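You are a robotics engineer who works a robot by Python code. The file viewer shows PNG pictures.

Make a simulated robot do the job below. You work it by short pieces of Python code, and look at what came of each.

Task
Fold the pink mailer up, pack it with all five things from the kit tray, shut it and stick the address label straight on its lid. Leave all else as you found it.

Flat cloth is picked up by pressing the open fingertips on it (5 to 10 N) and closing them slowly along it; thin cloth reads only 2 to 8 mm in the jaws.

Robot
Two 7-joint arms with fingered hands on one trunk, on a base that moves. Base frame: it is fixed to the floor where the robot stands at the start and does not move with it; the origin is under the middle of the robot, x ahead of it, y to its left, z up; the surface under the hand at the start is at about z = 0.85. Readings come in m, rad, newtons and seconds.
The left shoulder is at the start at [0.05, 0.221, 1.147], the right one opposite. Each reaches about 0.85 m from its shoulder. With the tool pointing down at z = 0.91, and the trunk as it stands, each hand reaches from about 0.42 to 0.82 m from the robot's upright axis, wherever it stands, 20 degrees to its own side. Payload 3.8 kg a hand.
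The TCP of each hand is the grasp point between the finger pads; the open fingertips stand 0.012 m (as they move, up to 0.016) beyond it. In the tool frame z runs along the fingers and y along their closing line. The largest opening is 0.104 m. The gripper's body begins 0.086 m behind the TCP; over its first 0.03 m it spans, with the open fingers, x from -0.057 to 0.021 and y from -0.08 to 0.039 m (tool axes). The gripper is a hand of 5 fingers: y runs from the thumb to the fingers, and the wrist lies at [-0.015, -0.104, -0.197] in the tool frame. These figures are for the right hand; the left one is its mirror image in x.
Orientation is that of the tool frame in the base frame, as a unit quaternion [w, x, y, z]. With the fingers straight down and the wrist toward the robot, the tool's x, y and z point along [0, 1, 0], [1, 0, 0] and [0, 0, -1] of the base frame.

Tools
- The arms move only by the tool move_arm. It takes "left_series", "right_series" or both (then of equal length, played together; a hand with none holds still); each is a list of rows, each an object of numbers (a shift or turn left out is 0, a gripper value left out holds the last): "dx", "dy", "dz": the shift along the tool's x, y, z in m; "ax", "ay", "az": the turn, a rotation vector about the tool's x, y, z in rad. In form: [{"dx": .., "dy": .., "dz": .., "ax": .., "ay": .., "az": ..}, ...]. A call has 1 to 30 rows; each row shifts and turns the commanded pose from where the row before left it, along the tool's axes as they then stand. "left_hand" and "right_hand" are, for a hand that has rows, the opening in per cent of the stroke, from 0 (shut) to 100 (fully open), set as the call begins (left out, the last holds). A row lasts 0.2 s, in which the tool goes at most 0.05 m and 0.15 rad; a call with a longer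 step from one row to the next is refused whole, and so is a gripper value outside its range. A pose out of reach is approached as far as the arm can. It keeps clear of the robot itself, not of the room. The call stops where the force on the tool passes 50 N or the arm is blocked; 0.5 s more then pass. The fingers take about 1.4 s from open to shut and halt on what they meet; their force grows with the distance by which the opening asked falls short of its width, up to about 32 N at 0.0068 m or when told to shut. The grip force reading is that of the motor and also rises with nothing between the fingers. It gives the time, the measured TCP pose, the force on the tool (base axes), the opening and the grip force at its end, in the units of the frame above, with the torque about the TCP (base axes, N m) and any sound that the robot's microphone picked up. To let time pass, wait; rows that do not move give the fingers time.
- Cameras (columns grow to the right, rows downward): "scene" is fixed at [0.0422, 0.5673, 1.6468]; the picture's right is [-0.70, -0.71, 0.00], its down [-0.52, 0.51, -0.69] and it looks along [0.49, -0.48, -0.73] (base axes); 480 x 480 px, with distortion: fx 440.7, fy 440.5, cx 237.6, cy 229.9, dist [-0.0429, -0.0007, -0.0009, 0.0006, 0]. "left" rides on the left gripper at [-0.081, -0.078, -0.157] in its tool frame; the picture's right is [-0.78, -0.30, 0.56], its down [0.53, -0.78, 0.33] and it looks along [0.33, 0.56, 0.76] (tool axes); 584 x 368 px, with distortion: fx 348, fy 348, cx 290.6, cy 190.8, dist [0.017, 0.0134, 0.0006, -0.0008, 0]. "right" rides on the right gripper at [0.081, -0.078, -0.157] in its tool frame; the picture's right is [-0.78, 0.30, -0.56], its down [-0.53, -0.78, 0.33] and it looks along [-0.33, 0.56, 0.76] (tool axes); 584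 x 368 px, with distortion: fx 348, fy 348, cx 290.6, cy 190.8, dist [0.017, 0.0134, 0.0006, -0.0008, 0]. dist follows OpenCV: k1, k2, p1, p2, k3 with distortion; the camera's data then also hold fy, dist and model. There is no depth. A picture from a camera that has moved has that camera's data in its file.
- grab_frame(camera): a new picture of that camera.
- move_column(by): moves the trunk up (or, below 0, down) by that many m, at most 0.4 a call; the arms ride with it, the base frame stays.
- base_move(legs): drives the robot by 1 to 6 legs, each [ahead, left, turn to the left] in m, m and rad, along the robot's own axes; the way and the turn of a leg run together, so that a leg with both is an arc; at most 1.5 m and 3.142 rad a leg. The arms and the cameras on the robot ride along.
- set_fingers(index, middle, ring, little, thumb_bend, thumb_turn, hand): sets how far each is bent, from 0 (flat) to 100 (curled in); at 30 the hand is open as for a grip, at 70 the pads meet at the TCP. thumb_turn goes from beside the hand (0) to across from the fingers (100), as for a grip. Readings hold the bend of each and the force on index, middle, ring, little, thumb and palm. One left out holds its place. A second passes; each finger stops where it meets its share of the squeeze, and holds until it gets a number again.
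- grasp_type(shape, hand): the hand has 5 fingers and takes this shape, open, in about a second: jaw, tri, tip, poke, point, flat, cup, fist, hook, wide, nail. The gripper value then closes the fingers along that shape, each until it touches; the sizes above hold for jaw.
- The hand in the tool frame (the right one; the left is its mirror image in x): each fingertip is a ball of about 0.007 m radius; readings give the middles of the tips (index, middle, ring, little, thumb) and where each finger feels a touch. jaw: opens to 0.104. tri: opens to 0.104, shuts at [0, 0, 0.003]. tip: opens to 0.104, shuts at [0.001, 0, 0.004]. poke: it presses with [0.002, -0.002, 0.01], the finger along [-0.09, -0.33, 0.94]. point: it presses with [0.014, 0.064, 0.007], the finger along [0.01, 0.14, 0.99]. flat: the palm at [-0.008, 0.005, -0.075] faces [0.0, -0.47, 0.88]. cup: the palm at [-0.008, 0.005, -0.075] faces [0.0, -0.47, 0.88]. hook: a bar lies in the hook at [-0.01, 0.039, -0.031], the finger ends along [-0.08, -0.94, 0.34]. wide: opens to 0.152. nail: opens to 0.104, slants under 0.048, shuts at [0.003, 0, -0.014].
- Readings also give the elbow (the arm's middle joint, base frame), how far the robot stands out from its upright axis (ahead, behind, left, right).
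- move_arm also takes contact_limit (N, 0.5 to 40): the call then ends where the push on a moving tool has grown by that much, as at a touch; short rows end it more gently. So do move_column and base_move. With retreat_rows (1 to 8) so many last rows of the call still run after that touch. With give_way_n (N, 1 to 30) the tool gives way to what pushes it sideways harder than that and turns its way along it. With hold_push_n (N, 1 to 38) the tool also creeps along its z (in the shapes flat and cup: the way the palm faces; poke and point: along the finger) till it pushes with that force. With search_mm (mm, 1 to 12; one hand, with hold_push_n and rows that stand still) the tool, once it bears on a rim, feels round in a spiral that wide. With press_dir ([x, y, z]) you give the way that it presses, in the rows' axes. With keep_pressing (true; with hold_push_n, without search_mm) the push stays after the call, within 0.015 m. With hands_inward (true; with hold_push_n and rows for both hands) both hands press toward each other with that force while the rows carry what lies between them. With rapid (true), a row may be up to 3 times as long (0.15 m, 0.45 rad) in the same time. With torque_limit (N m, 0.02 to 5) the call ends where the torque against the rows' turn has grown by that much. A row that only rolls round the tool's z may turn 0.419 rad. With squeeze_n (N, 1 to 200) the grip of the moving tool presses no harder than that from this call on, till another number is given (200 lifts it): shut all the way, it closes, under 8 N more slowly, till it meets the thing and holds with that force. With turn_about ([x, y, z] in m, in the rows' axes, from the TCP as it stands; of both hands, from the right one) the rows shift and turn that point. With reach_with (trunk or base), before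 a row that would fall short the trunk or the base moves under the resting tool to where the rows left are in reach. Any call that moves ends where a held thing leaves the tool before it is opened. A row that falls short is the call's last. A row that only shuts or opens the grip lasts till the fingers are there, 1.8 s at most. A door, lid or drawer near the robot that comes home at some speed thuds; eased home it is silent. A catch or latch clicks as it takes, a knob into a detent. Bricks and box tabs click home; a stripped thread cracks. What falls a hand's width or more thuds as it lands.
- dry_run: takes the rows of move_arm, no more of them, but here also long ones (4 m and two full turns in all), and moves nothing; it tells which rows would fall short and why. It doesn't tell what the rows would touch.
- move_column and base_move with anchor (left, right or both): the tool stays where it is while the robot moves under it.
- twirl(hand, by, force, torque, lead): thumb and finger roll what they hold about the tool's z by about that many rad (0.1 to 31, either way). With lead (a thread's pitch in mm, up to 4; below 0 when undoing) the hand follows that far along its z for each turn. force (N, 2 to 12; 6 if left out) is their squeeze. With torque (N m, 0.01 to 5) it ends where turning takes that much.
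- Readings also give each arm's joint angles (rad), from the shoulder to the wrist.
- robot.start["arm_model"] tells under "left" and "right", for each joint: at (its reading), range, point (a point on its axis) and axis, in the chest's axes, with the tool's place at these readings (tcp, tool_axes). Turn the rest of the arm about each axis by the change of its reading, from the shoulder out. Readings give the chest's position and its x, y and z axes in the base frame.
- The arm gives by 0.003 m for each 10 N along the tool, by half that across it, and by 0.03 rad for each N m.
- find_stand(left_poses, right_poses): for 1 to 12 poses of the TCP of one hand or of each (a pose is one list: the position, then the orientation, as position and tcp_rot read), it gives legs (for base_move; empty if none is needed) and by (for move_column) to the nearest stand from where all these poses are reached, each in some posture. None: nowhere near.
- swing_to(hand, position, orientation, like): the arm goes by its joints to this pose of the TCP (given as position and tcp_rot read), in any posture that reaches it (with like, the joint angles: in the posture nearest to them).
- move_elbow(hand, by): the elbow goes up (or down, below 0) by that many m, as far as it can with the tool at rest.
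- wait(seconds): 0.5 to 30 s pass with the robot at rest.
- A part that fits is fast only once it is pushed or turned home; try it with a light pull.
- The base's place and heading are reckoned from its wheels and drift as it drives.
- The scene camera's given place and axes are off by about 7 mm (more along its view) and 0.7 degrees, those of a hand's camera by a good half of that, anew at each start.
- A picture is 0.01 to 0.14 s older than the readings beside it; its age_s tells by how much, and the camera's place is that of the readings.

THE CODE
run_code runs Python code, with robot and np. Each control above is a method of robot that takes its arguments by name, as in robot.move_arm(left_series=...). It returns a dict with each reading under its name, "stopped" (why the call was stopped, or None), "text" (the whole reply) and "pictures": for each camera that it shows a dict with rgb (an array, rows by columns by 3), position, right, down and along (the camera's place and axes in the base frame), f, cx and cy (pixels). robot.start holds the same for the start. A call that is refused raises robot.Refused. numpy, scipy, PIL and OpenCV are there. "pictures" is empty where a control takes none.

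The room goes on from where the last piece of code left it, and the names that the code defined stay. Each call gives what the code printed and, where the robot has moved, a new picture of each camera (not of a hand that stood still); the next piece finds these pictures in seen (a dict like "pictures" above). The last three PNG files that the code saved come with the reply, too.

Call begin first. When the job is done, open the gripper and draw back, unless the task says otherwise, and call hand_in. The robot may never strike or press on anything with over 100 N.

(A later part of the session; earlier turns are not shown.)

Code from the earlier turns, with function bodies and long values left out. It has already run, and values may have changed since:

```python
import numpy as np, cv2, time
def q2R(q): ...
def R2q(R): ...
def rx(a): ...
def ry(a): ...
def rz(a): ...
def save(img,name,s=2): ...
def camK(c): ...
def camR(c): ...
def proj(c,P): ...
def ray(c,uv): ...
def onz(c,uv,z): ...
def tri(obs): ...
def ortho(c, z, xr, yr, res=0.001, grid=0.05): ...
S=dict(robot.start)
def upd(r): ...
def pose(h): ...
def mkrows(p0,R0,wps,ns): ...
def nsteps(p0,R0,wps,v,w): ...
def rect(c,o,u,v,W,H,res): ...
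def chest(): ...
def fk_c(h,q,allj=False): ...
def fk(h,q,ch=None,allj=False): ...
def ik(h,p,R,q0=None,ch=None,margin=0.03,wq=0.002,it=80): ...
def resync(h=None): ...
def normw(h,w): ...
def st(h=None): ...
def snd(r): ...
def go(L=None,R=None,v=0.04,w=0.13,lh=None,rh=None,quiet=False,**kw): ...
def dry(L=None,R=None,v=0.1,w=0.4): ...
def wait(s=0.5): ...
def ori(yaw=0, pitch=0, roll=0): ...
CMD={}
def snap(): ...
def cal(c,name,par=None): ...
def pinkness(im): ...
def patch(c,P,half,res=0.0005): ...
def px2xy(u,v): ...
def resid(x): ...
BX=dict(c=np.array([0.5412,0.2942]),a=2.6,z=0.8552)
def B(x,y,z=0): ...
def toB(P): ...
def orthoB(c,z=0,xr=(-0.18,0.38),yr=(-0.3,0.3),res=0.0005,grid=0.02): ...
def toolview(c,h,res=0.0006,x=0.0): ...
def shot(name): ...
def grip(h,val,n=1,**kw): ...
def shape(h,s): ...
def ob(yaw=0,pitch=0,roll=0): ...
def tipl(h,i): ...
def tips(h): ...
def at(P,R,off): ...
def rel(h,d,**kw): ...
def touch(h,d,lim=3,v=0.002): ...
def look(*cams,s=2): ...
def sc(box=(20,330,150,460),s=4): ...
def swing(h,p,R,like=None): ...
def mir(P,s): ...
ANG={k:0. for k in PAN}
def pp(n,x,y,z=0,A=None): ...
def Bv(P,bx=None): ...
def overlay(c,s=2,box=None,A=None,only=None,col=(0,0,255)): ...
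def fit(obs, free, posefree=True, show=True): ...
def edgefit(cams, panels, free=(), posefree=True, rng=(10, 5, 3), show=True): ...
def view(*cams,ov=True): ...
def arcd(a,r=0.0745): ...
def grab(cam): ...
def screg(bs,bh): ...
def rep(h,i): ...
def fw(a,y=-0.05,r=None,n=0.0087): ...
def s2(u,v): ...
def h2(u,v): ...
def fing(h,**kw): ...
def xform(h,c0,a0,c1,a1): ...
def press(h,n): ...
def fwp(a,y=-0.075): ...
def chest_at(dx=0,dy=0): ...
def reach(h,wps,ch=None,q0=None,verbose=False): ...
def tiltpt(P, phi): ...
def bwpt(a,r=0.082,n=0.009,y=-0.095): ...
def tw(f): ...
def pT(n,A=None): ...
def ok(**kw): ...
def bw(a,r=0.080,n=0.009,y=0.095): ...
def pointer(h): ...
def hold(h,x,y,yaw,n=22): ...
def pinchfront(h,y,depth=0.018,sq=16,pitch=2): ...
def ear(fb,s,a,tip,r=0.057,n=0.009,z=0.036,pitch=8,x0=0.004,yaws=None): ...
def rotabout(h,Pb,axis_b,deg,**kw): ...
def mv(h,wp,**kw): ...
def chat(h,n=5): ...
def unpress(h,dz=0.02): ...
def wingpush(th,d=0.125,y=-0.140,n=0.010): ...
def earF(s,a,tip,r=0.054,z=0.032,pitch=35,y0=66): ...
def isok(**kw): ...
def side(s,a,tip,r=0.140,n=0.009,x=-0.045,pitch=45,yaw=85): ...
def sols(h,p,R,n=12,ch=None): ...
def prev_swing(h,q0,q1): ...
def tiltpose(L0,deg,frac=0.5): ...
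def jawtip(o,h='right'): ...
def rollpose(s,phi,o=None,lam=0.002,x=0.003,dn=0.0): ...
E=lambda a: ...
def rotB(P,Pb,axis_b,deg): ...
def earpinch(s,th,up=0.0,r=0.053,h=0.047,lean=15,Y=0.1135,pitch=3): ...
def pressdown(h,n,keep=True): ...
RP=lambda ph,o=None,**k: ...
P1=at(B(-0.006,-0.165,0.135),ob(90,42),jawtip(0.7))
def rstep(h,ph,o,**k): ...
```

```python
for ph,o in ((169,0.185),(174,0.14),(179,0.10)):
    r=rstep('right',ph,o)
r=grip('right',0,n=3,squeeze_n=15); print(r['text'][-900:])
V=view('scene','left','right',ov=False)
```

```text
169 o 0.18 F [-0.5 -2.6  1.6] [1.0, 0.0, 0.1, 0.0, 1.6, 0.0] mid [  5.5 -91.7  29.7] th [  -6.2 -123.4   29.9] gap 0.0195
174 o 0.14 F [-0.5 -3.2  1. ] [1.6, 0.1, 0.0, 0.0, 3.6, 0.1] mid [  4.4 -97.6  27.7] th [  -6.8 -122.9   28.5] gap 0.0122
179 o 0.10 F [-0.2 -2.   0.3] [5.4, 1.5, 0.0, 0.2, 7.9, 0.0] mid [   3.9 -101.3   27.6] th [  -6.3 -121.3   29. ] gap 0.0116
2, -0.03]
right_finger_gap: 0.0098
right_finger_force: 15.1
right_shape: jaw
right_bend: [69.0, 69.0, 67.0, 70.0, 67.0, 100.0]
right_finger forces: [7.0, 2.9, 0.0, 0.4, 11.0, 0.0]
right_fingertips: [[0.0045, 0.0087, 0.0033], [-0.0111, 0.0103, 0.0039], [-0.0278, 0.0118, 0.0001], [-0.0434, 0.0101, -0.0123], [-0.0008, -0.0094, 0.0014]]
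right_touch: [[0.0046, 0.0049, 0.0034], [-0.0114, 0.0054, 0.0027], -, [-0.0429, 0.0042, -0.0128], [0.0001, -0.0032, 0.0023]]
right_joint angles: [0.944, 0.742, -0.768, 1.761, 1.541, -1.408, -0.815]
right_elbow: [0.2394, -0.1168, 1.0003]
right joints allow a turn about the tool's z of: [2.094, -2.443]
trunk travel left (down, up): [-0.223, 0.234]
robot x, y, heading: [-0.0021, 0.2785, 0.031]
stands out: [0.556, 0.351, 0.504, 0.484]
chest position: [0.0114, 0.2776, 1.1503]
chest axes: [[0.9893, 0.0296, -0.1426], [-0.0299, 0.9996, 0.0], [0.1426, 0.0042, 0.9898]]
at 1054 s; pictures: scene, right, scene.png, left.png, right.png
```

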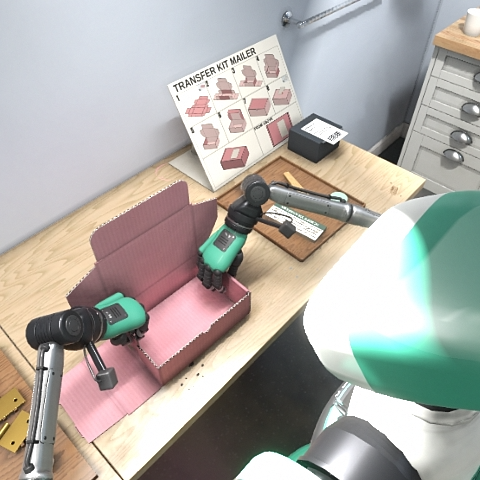

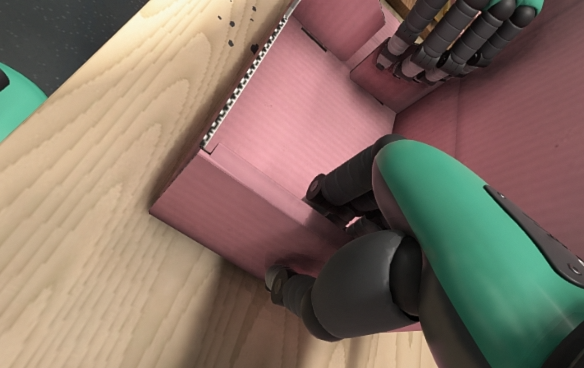

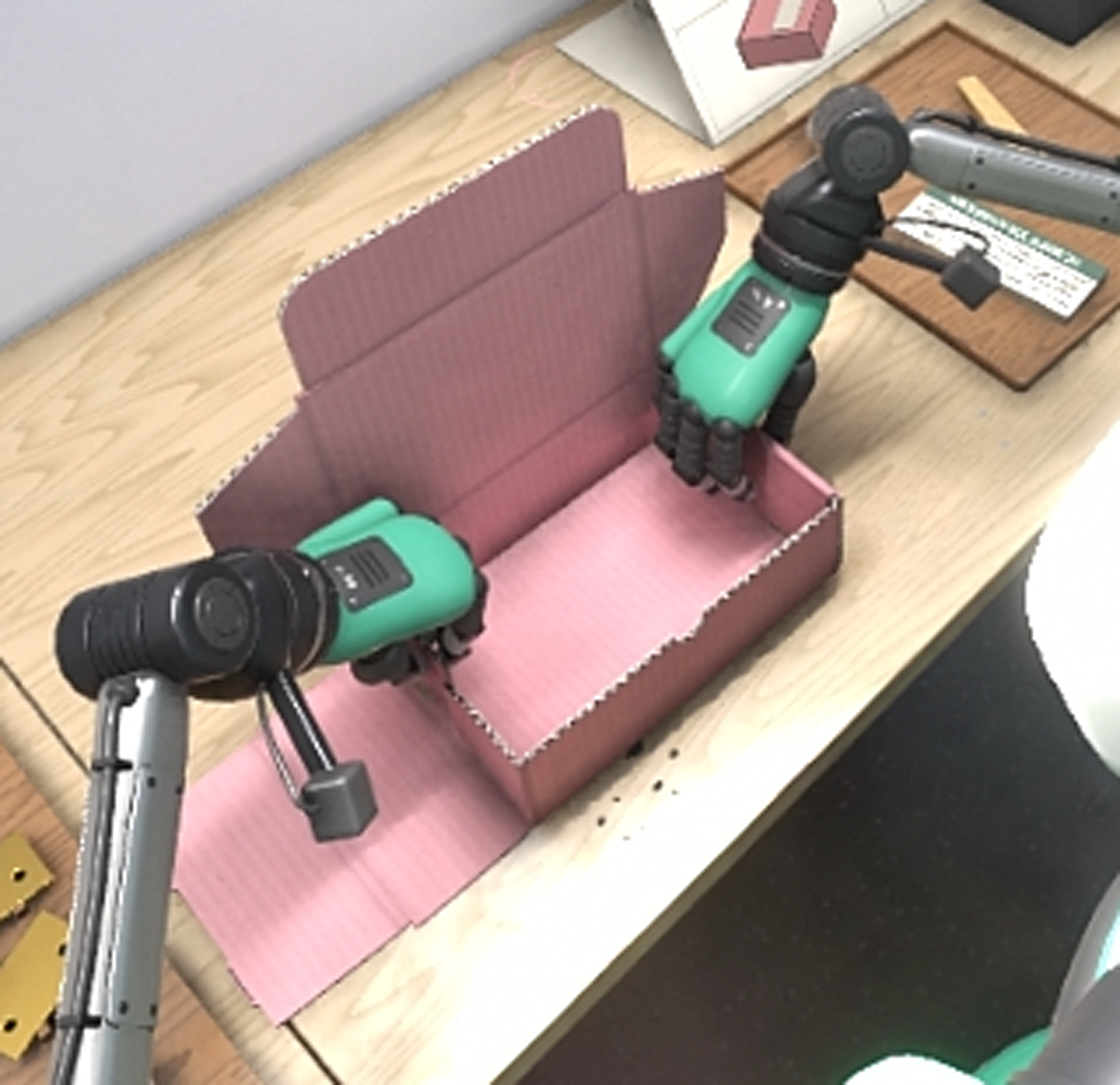

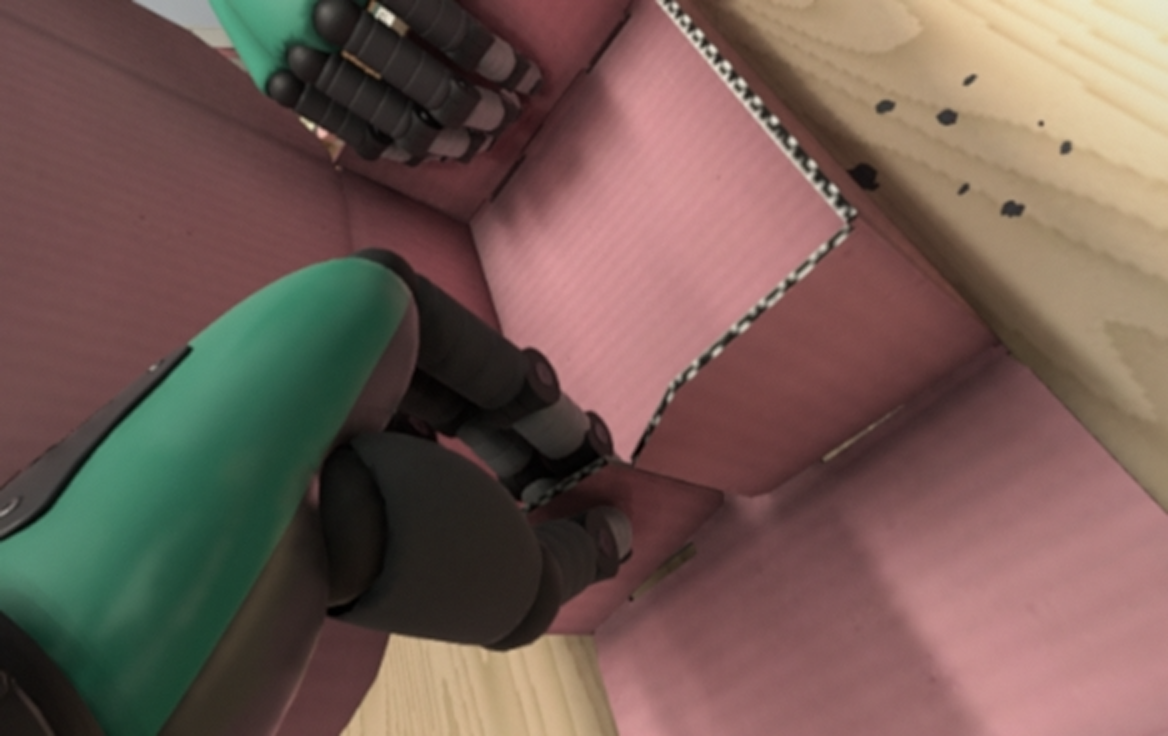

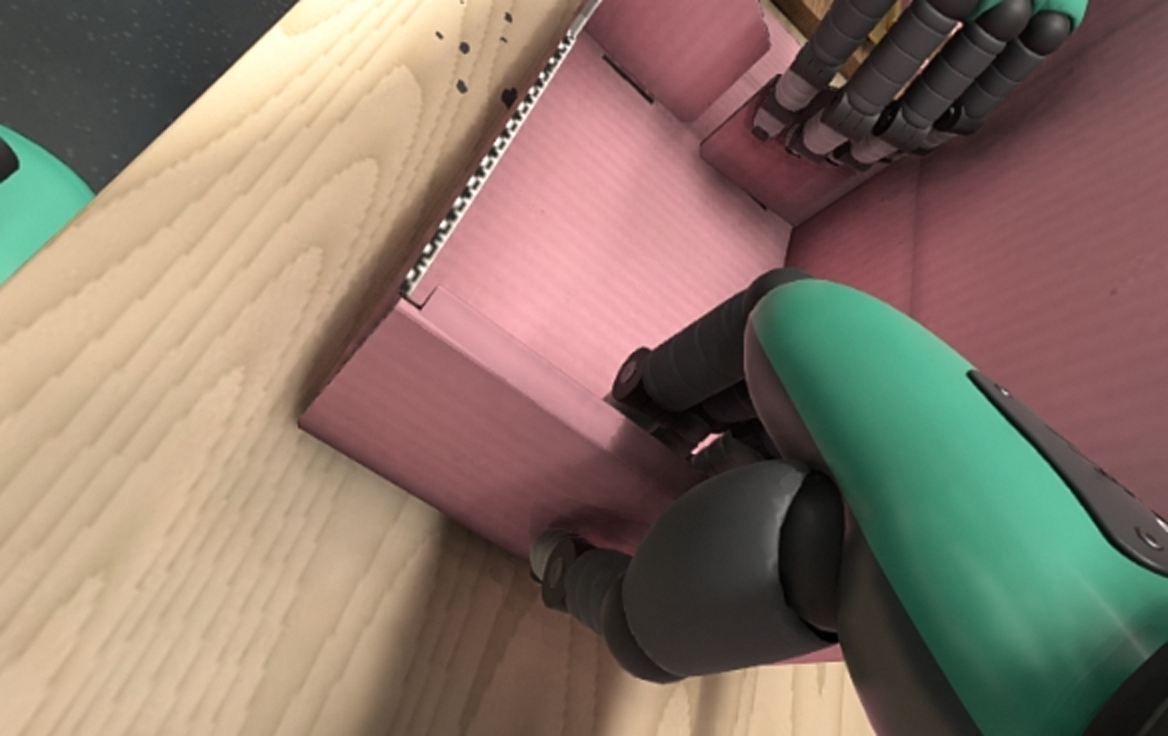

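```python
print(r['text'][:600])
r=grip('right',0,n=4,squeeze_n=28); print(r['text'][:300]); st('right')
c=grab('left'); save(c['rgb'][0:130,200:360],'zoom.png',7)
```

```text
time: 1054.0
left_position: [0.5016, 0.4058, 0.8972]
left_tcp_rot: [0.027, 0.994, -0.016, 0.109]
left_wrist_force: [-0.8, 2.2, 11.6]
left_mean force: [-0.05, 2.16, 11.76]
left_still pressing with: 12
left_moment: [-0.01, 0.01, 0.08]
left_finger_gap: 0.0001
left_finger_force: 24.1
left_shape: jaw
left_bend: [70.0, 71.0, 72.0, 72.0, 69.0, 100.0]
left_finger forces: [18.2, 3.6, 1.1, 0.0, 25.0, 0.1]
left_fingertips: [[-0.0072, 0.005, 0.0037], [0.0109, 0.0035, 0.003], [0.0278, 0.0013, -0.0025], [0.0419, 0.0017, -0.0125], [-0.0004, -0.0079, 0.0016]]
left_touch: [[-0.008, 0.0005, 0.004], [0.0098, -0.
time: 1054.9
left_position: [0.5016, 0.4057, 0.8972]
left_tcp_rot: [0.028, 0.994, -0.017, 0.108]
left_wrist_force: [-2.3, 1.6, 12.3]
left_mean force: [-0.05, 2.15, 11.97]
left_still pressing with: 12
left_moment: [0.0, 0.0, 0.07]
left_finger_gap: 0.0001
left_finger_force: 24.0
left_shape: jaw
left_b
R p [0.4757 0.1846 0.8834] z [-0.    0.01 -1.  ] y [-0.02  1.    0.01] F [2.3, 0.2, 1.5] gap 0.0056 ff [17.6, 5.4, 1.4, 0.9, 25.3, 0.0]
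at 1055 s; pictures: scene, right, zoom.png
```

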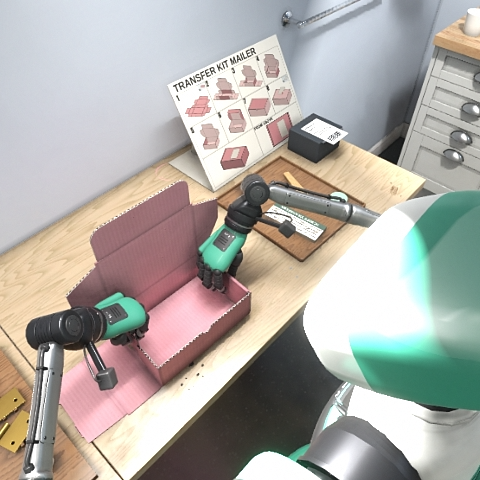

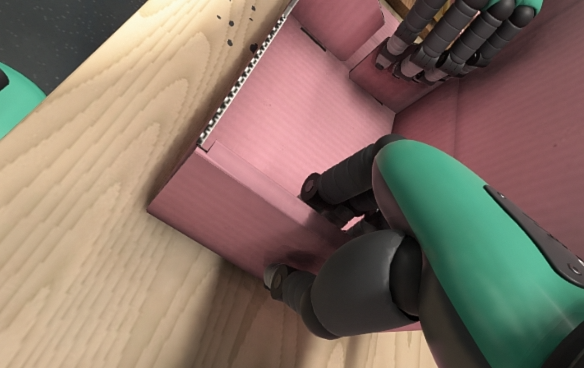

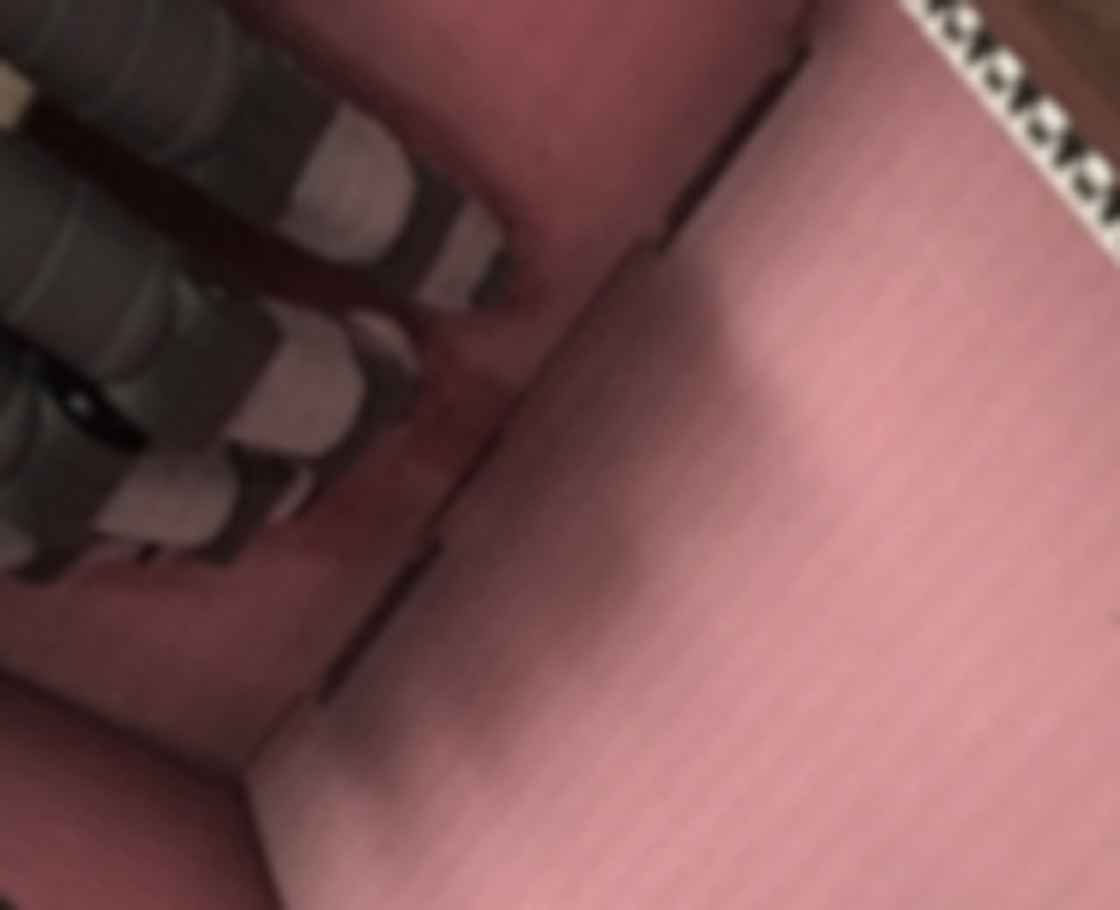

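```python
print([k for k in S if not k.startswith(('left','right'))])
for o in (9,14,20,28):
    r=grip('right',o,n=3); T=tips('right'); print(o,S['right_finger forces'],S['right_finger_gap'],(T[0]*1000).round(1),(T[4]*1000).round(1))
c=grab('left'); save(c['rgb'][0:130,200:360],'zoom.png',7)
V=view('scene','right',ov=False)
```

```text
['stopped', 'text', 'time', 'trunk travel left (down, up)', 'robot x, y, heading', 'stands out', 'chest position', 'chest axes', 'pictures', 'arm_model', 'stopped in row 11 (left hand)', 'stopped in row 10 (right hand)', 'stopped in row 9 (left hand)', 'stopped in row 7 (right hand)', 'stopped in row 8 (right hand)', 'stopped in row 4 (right hand)', 'stopped in row 5 (right hand)', 'stopped in row 10 (left hand)', 'stopped in row 12 (left hand)', 'stopped in row 12 (right hand)', 'stopped in row 8 (left hand)', 'stopped in row 6 (left hand)', 'stopped in row 9 (right hand)', 'stopped in row 7 (left hand)', 'stopped in row 3 (right hand)', 'stopped in row 5 (left hand)']
9 [4.9, 1.0, 2.5, 0.3, 7.9, 0.0] 0.0098 [ -13.3 -101.3   26.3] [  -7.5 -122.5   27.4]
14 [0.6, 0.1, 0.3, 0.0, 0.2, 0.0] 0.0138 [-13.  -98.8  26.9] [  -7.8 -124.1   28.2]
20 [0.2, 0.3, 0.1, 0.0, 0.1, 0.1] 0.0198 [-14.2 -95.3  27.1] [  -7.8 -125.6   28.8]
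28 [0.7, 0.3, 0.0, 0.0, 0.0, 0.1] 0.03 [-14.7 -89.5  26.1] [  -7.5 -133.7   27.5]
at 1060 s; pictures: scene, right, zoom.png, scene.png, right.png
```

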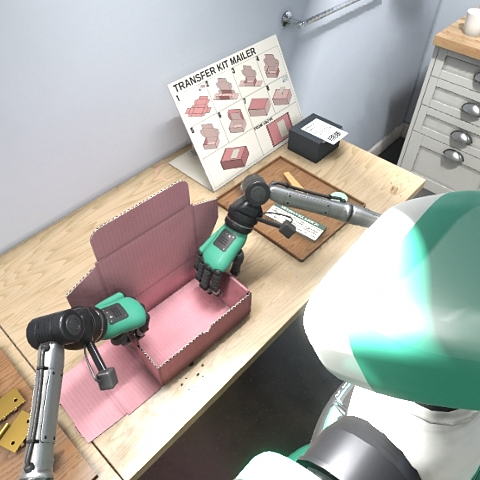

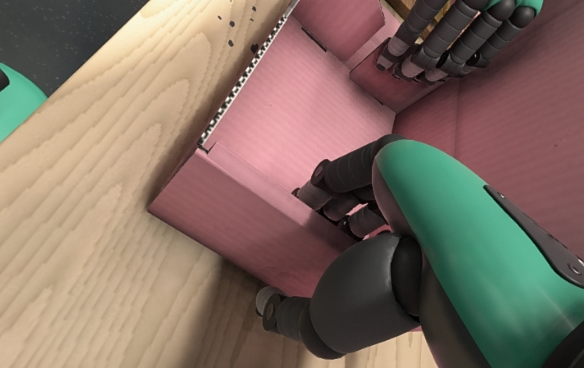

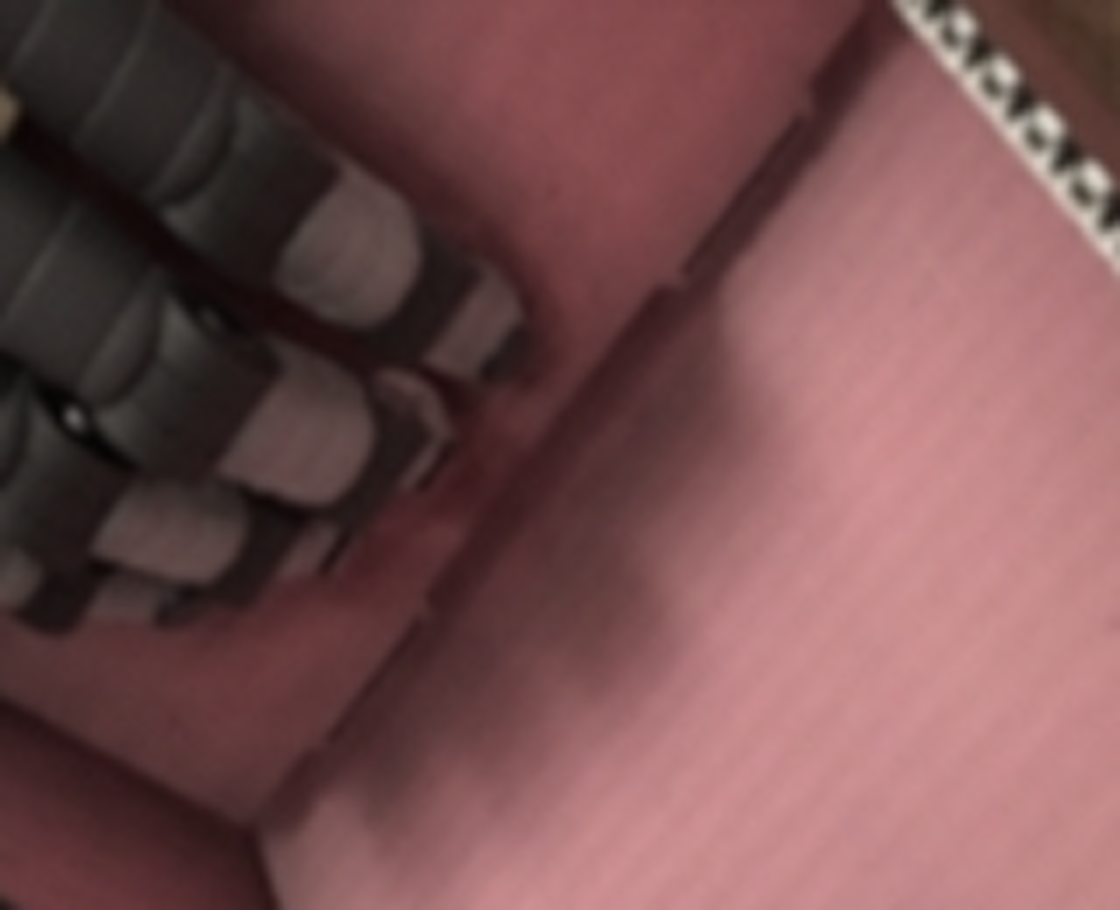

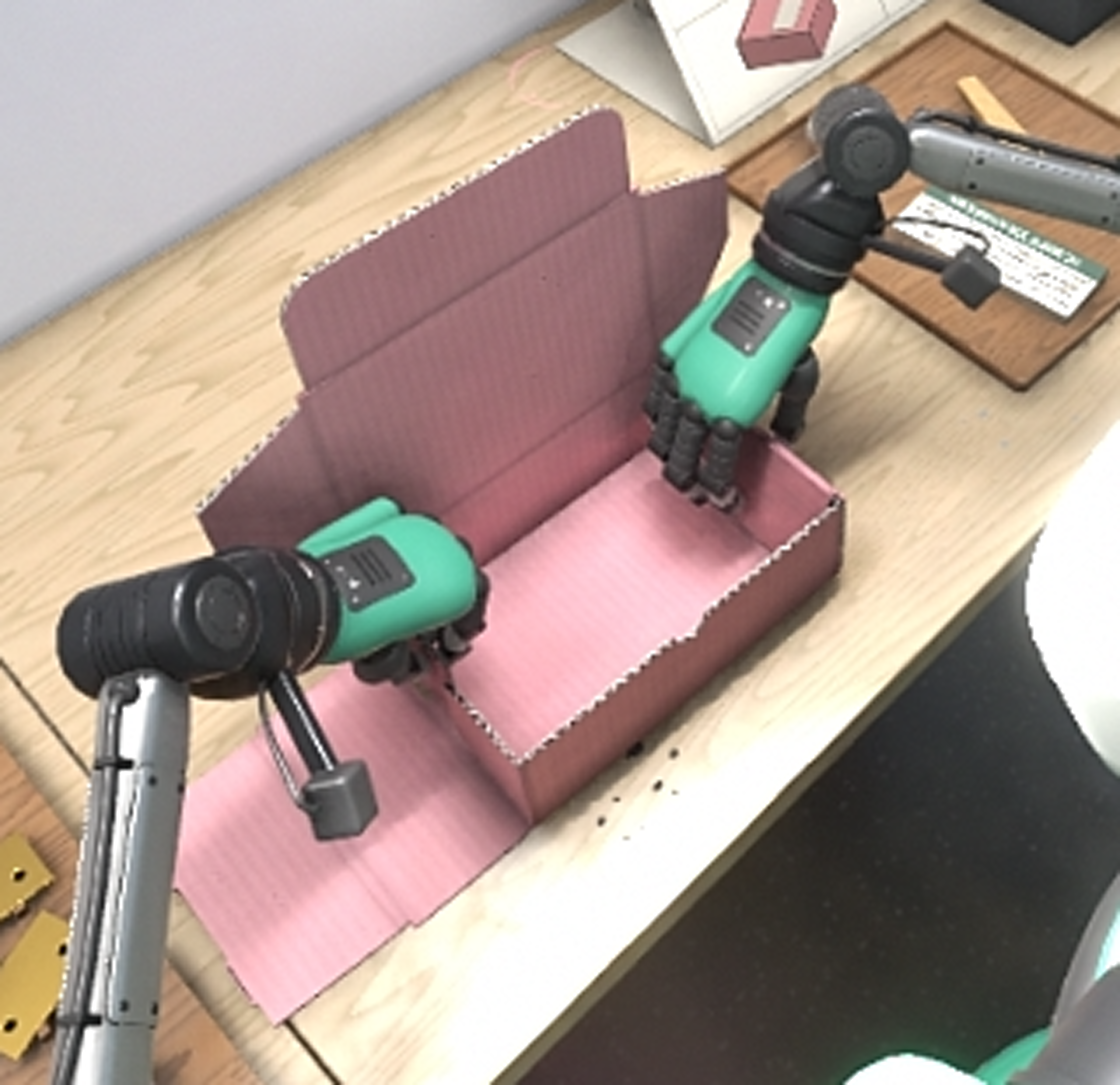

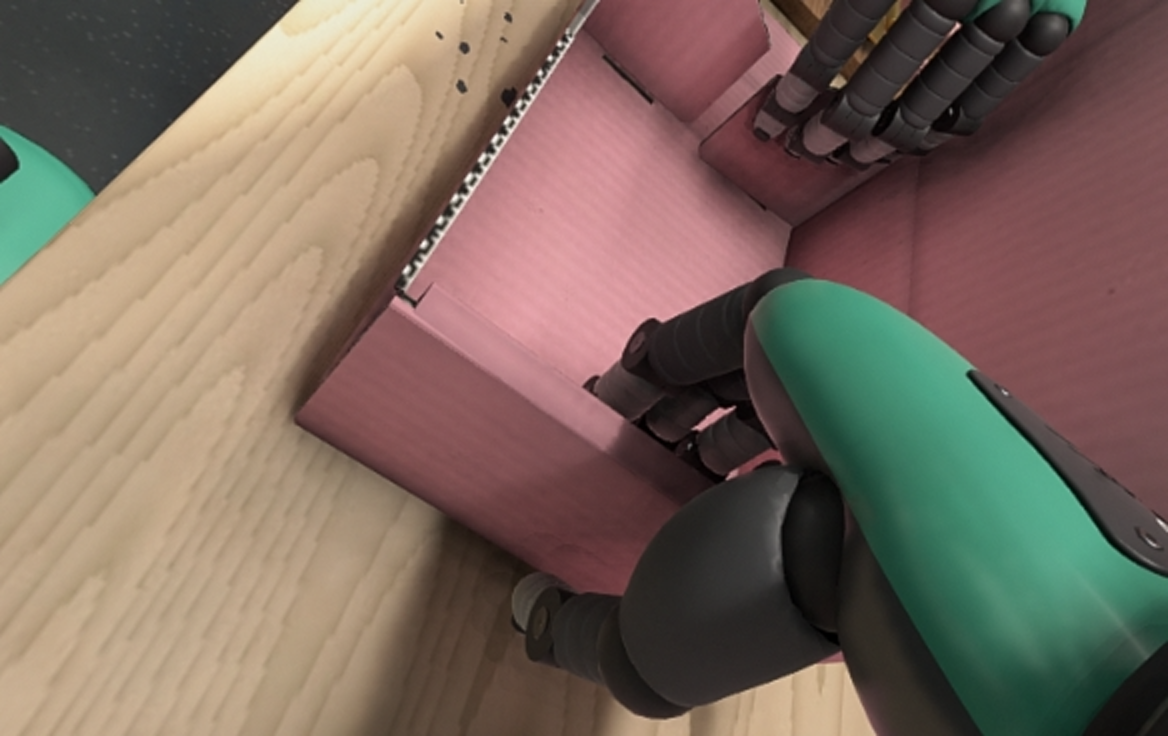

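```python
r=grip('right',0,n=5,squeeze_n=20); st('right'); resync('right')
for i in range(7):
    r=rel('right',[0,0,-0.002],v=0.001,quiet=True,contact_limit=15); wait(0.5)
    print(i,'z %.1f'%(toB(pose('right')[0])[2]*1000),'F',(np.array(S['right_mean force'])@rz(BX['a'])).round(1),S['right_finger forces'],S['right_finger_gap'])
    if S['right_mean force'][2]>24: break
c=grab('left'); save(c['rgb'][0:130,200:360],'zoom.png',7)
V=view('right',ov=False)
```

```text
R p [0.4757 0.1805 0.8822] z [-0.  0. -1.] y [-0.02  1.    0.  ] F [-0.2, -5.0, -0.5] gap 0.0155 ff [5.1, 2.2, 1.4, 0.0, 14.1, 0.1]
0 z 28.1 F [-1.  -5.1  0.6] [5.5, 3.0, 1.5, 0.0, 14.8, 0.0] 0.0135
1 z 27.8 F [ 0.3 -5.7  4.1] [5.4, 3.0, 1.6, 0.0, 16.0, 0.0] 0.0136
 err [-0.7  1.2  3.8] 0.2 deg | R p [0.475  0.1817 0.88  ] z [ 0.  0. -1.] y [-0.02  1.    0.  ] F [-1.1, -5.9, 7.6] gap 0.0137 ff [5.7, 2.8, 2.3, 0.0, 16.8, 0.1]
2 z 27.5 F [-1.3 -5.7  8.1] [5.5, 3.1, 2.9, 0.0, 17.0, 0.0] 0.0137
 err [-0.6  0.4  5.6] 0.2 deg | R p [0.4751 0.1809 0.8798] z [ 0.  0. -1.] y [-0.02  1.    0.  ] F [-3.2, -7.9, 11.7] gap 0.0128 ff [5.2, 2.7, 1.7, 0.0, 17.9, 0.0]
3 z 27.3 F [-3.3 -8.1 12.1] [5.3, 2.8, 1.9, 0.1, 18.0, 0.1] 0.0128
 err [-0.6  0.5  7.4] 0.2 deg | R p [0.4751 0.181  0.8796] z [ 0.  0. -1.] y [-0.02  1.    0.  ] F [-4.1, -8.7, 13.3] gap 0.0128 ff [5.5, 2.8, 1.5, 0.1, 18.2, 0.1]
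4 z 27.1 F [-3.7 -8.7 13.8] [5.5, 2.9, 1.4, 0.0, 18.4, 0.1] 0.0128
 err [-0.8  0.9  8.2] 0.5 deg | R p [0.4749 0.1814 0.8784] z [ 0.01  0.01 -1.  ] y [-0.02  1.    0.01] F [-2.0, -7.1, 17.8] gap 0.0132 ff [6.3, 3.2, 1.5, 0.0, 18.7, 0.0]
5 z 25.5 F [-1.5 -8.1 16.7] [7.4, 3.8, 1.5, 0.1, 20.7, 0.0] 0.0148
 err [-0.2  0.9  9.4] 0.7 deg | R p [0.4755 0.1814 0.8776] z [ 0.01  0.01 -1.  ] y [-0.02  1.    0.01] F [-1.7, -7.3, 20.0] gap 0.0149 ff [7.8, 4.2, 1.7, 0.0, 21.2, 0.0]
6 z 25.1 F [-2.2 -7.5 19.2] [7.6, 4.1, 1.5, 0.1, 21.3, 0.1] 0.0149
at 1071 s; pictures: scene, right, zoom.png, right.png
```

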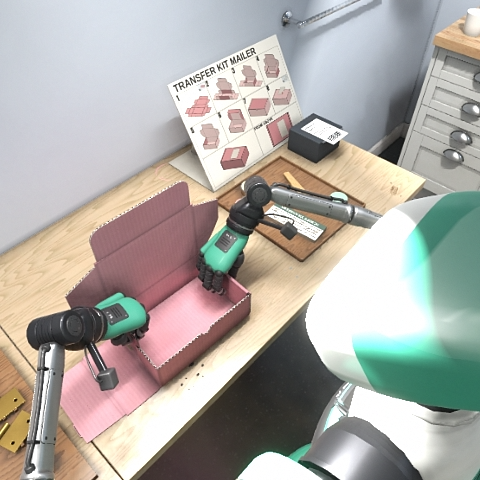

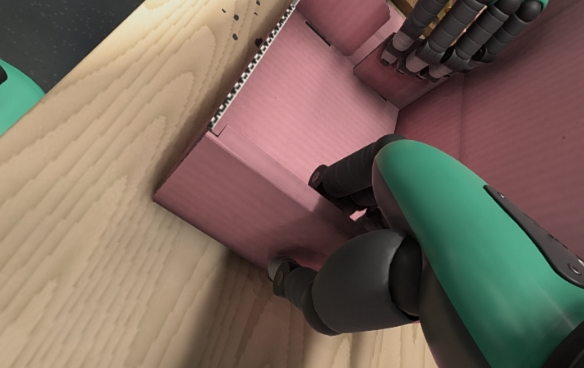

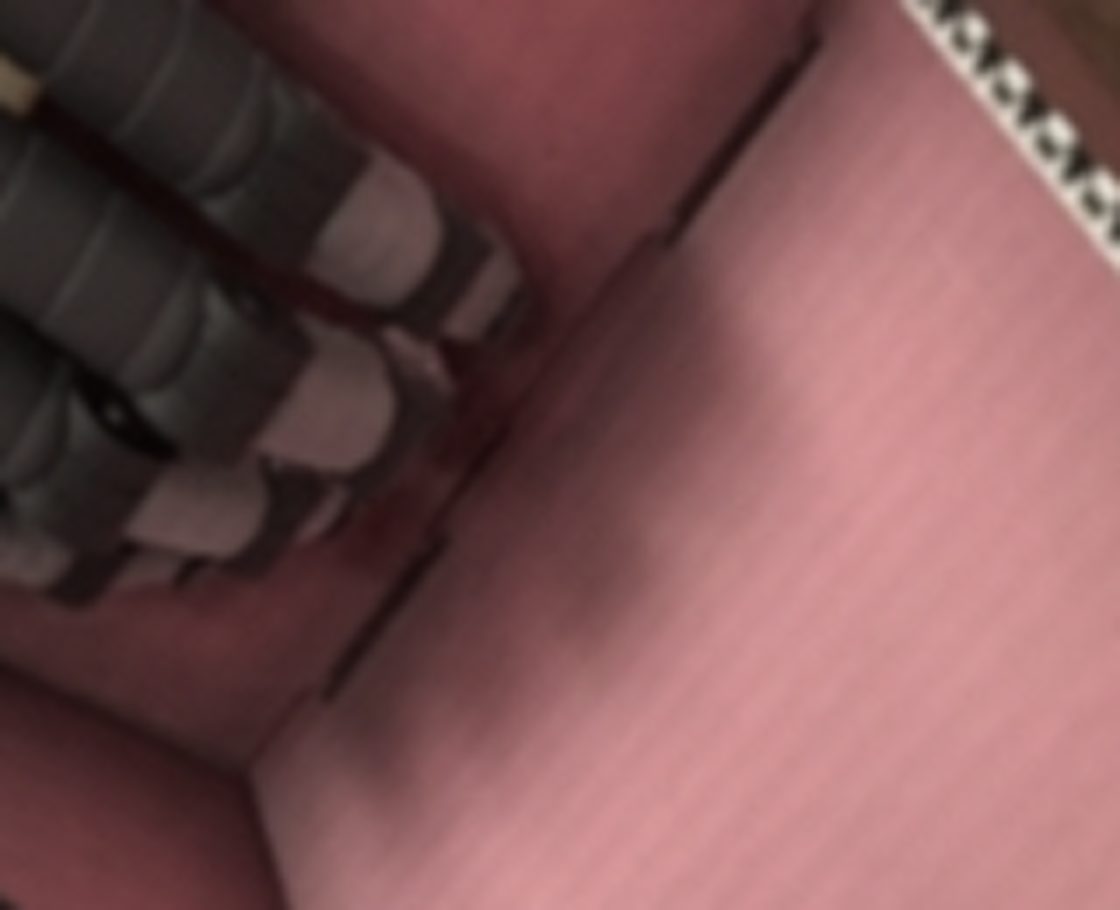

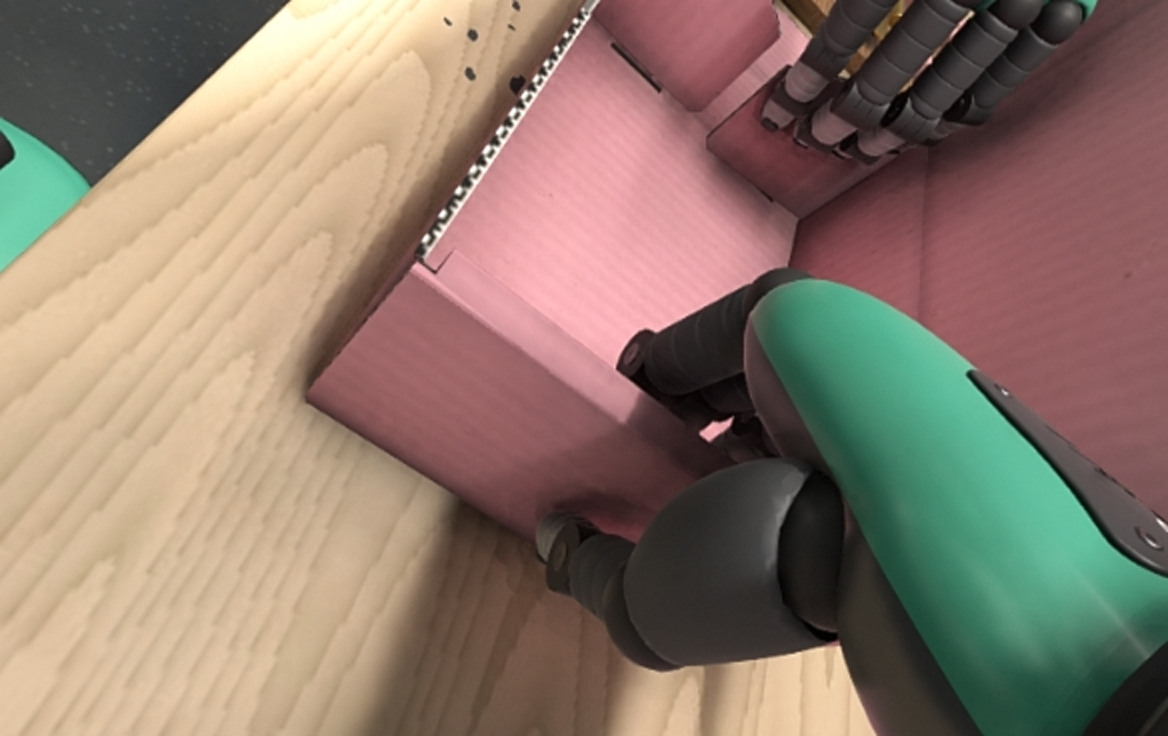

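```python
print(tips('right')*1000)
p,R=CMD['right']; r=mv('right',(p+rz(BX['a'])@[0,-0.0015,0],R),v=0.001,quiet=True); CMD['right']=(p+rz(BX['a'])@[0,-0.0015,0],R)
r=grip('right',0,n=5,squeeze_n=200); wait(0.5)
print('F',(np.array(S['right_mean force'])@rz(BX['a'])).round(1),S['right_finger forces'],S['right_finger_gap']); print(tips('right')*1000)
print([l for l in r['text'].split('\n') if not l.startswith(('left','right'))])
c=grab('left'); save(c['rgb'][0:130,200:360],'zoom.png',7)
V=view('right',ov=False)
```

```text
[[ -13.1881  -99.5853   23.6997]
 [   3.2221 -101.2091   22.0169]
 [  21.193  -100.5914   25.8695]
 [  35.0914  -99.5536   38.7939]
 [  -7.2404 -118.8055   24.158 ]]
 err [-0.1  2.4  9.2] 0.7 deg | R p [0.4756 0.1814 0.8774] z [ 0.01  0.01 -1.  ] y [-0.02  1.    0.01] F [-3.0, -8.0, 20.9] gap 0.015 ff [7.7, 4.1, 1.6, 0.0, 21.8, 0.1]
F [-2.4 -8.6 20.6] [13.0, 6.9, 3.5, 0.0, 32.2, 0.1] 0.0134
[[ -13.2225  -99.9949   23.4039]
 [   4.2781 -101.2025   23.4022]
 [  19.8539 -101.2339   25.4913]
 [  35.1988 -100.7932   38.3848]
 [  -7.2384 -119.2041   23.8491]]
['time: 1072.8', 'trunk travel left (down, up): [-0.223, 0.234]', 'robot x, y, heading: [-0.0021, 0.2784, 0.031]', 'stands out: [0.555, 0.351, 0.503, 0.486]', 'chest position: [0.0081, 0.278, 1.1493]', 'chest axes: [[0.9896, 0.0296, -0.1409], [-0.0298, 0.9996, 0.0007], [0.1408, 0.0035, 0.99]]']
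at 1073 s; pictures: scene, zoom.png, right.png
```

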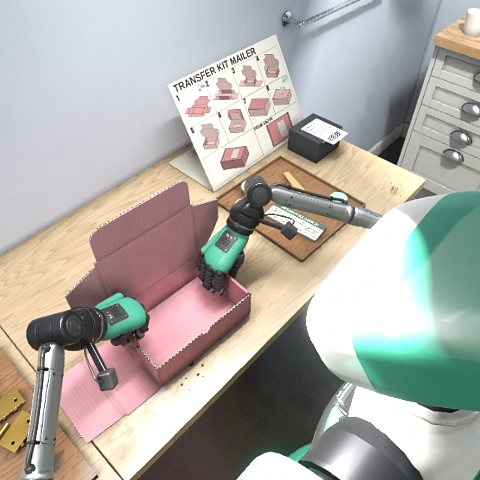

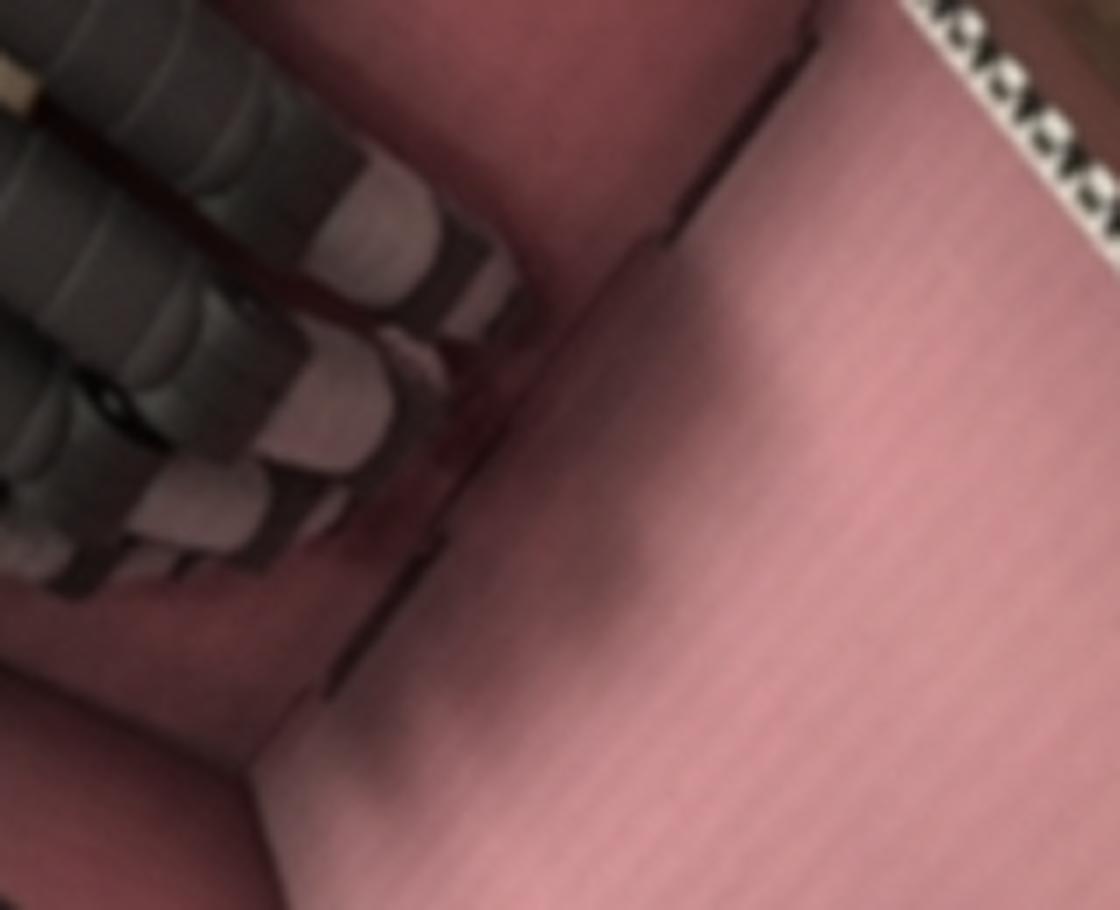

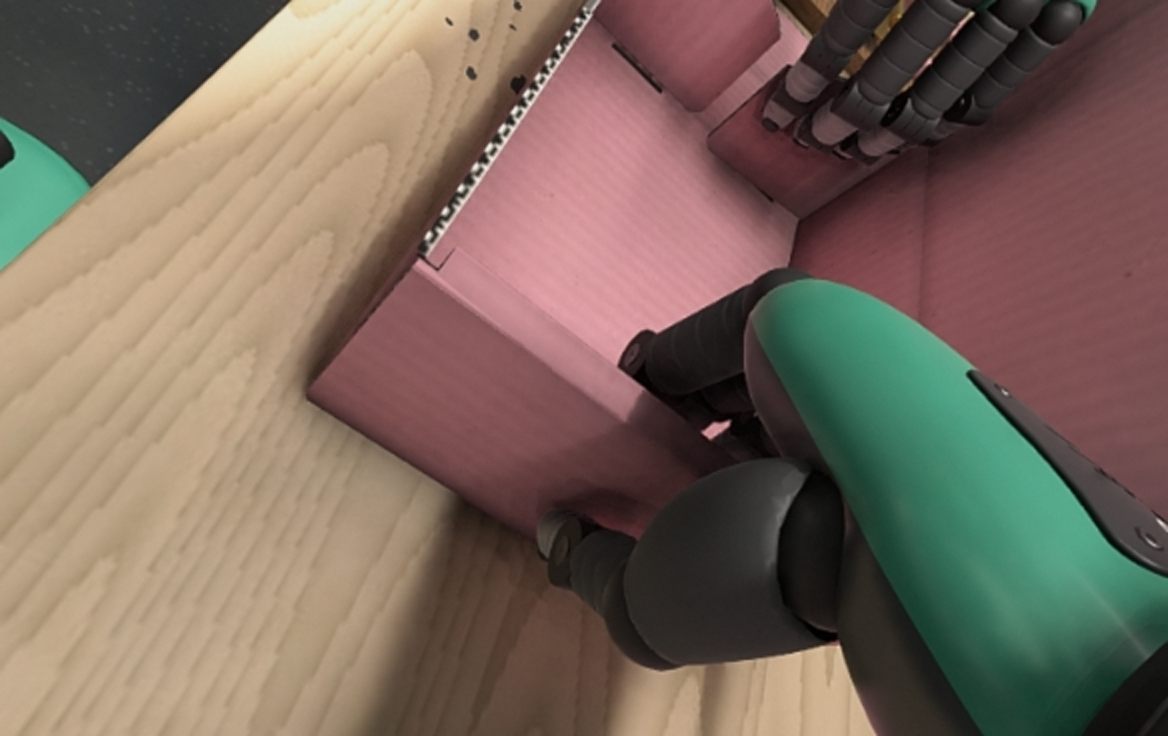

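```python
resync('right')
ims=[grab('left')['rgb'][0:130,200:360]]
for o in (12,18,26,36):
    r=grip('right',o,n=3)
    if o==12: rel('right',[0,0.001,0.008],v=0.004,quiet=True); resync('right')
    T=tips('right'); print(o,S['right_finger forces'],S['right_finger_gap'],(T[0]*1000).round(1),(T[4]*1000).round(1))
    if o>12: ims.append(grab('left')['rgb'][0:130,200:360])
save(np.vstack([np.hstack(ims[:2]),np.hstack(ims[2:])]),'zoom.png',4)
V=view('right',ov=False)
```

```text
err [ -0.8   0.  -11.7] 1.0 deg | R p [0.4747 0.182  0.8736] z [-0.  0. -1.] y [-0.02  1.    0.  ] F [-0.3, -3.9, -0.2] gap 0.0136 ff [1.7, 0.4, 1.1, 0.0, 7.4, 0.0]
12 [1.7, 0.4, 1.1, 0.0, 7.4, 0.0] 0.0136 [-14.7 -99.9  17.9] [  -8.1 -118.8   19.3]
18 [0.5, 0.4, 0.2, 0.0, 2.1, 0.0] 0.0176 [-14.6 -94.1  20.1] [  -9.9 -121.2   20.8]
26 [0.7, 0.2, 0.0, 0.0, 0.0, 0.1] 0.0257 [-14.7 -89.7  18.2] [  -8.4 -132.3   19.5]
36 [0.5, 0.2, 0.0, 0.0, 0.0, 0.0] 0.0357 [-15.3 -84.4  18. ] [  -8.3 -137.    19.6]
at 1080 s; pictures: scene, right, zoom.png, right.png
```

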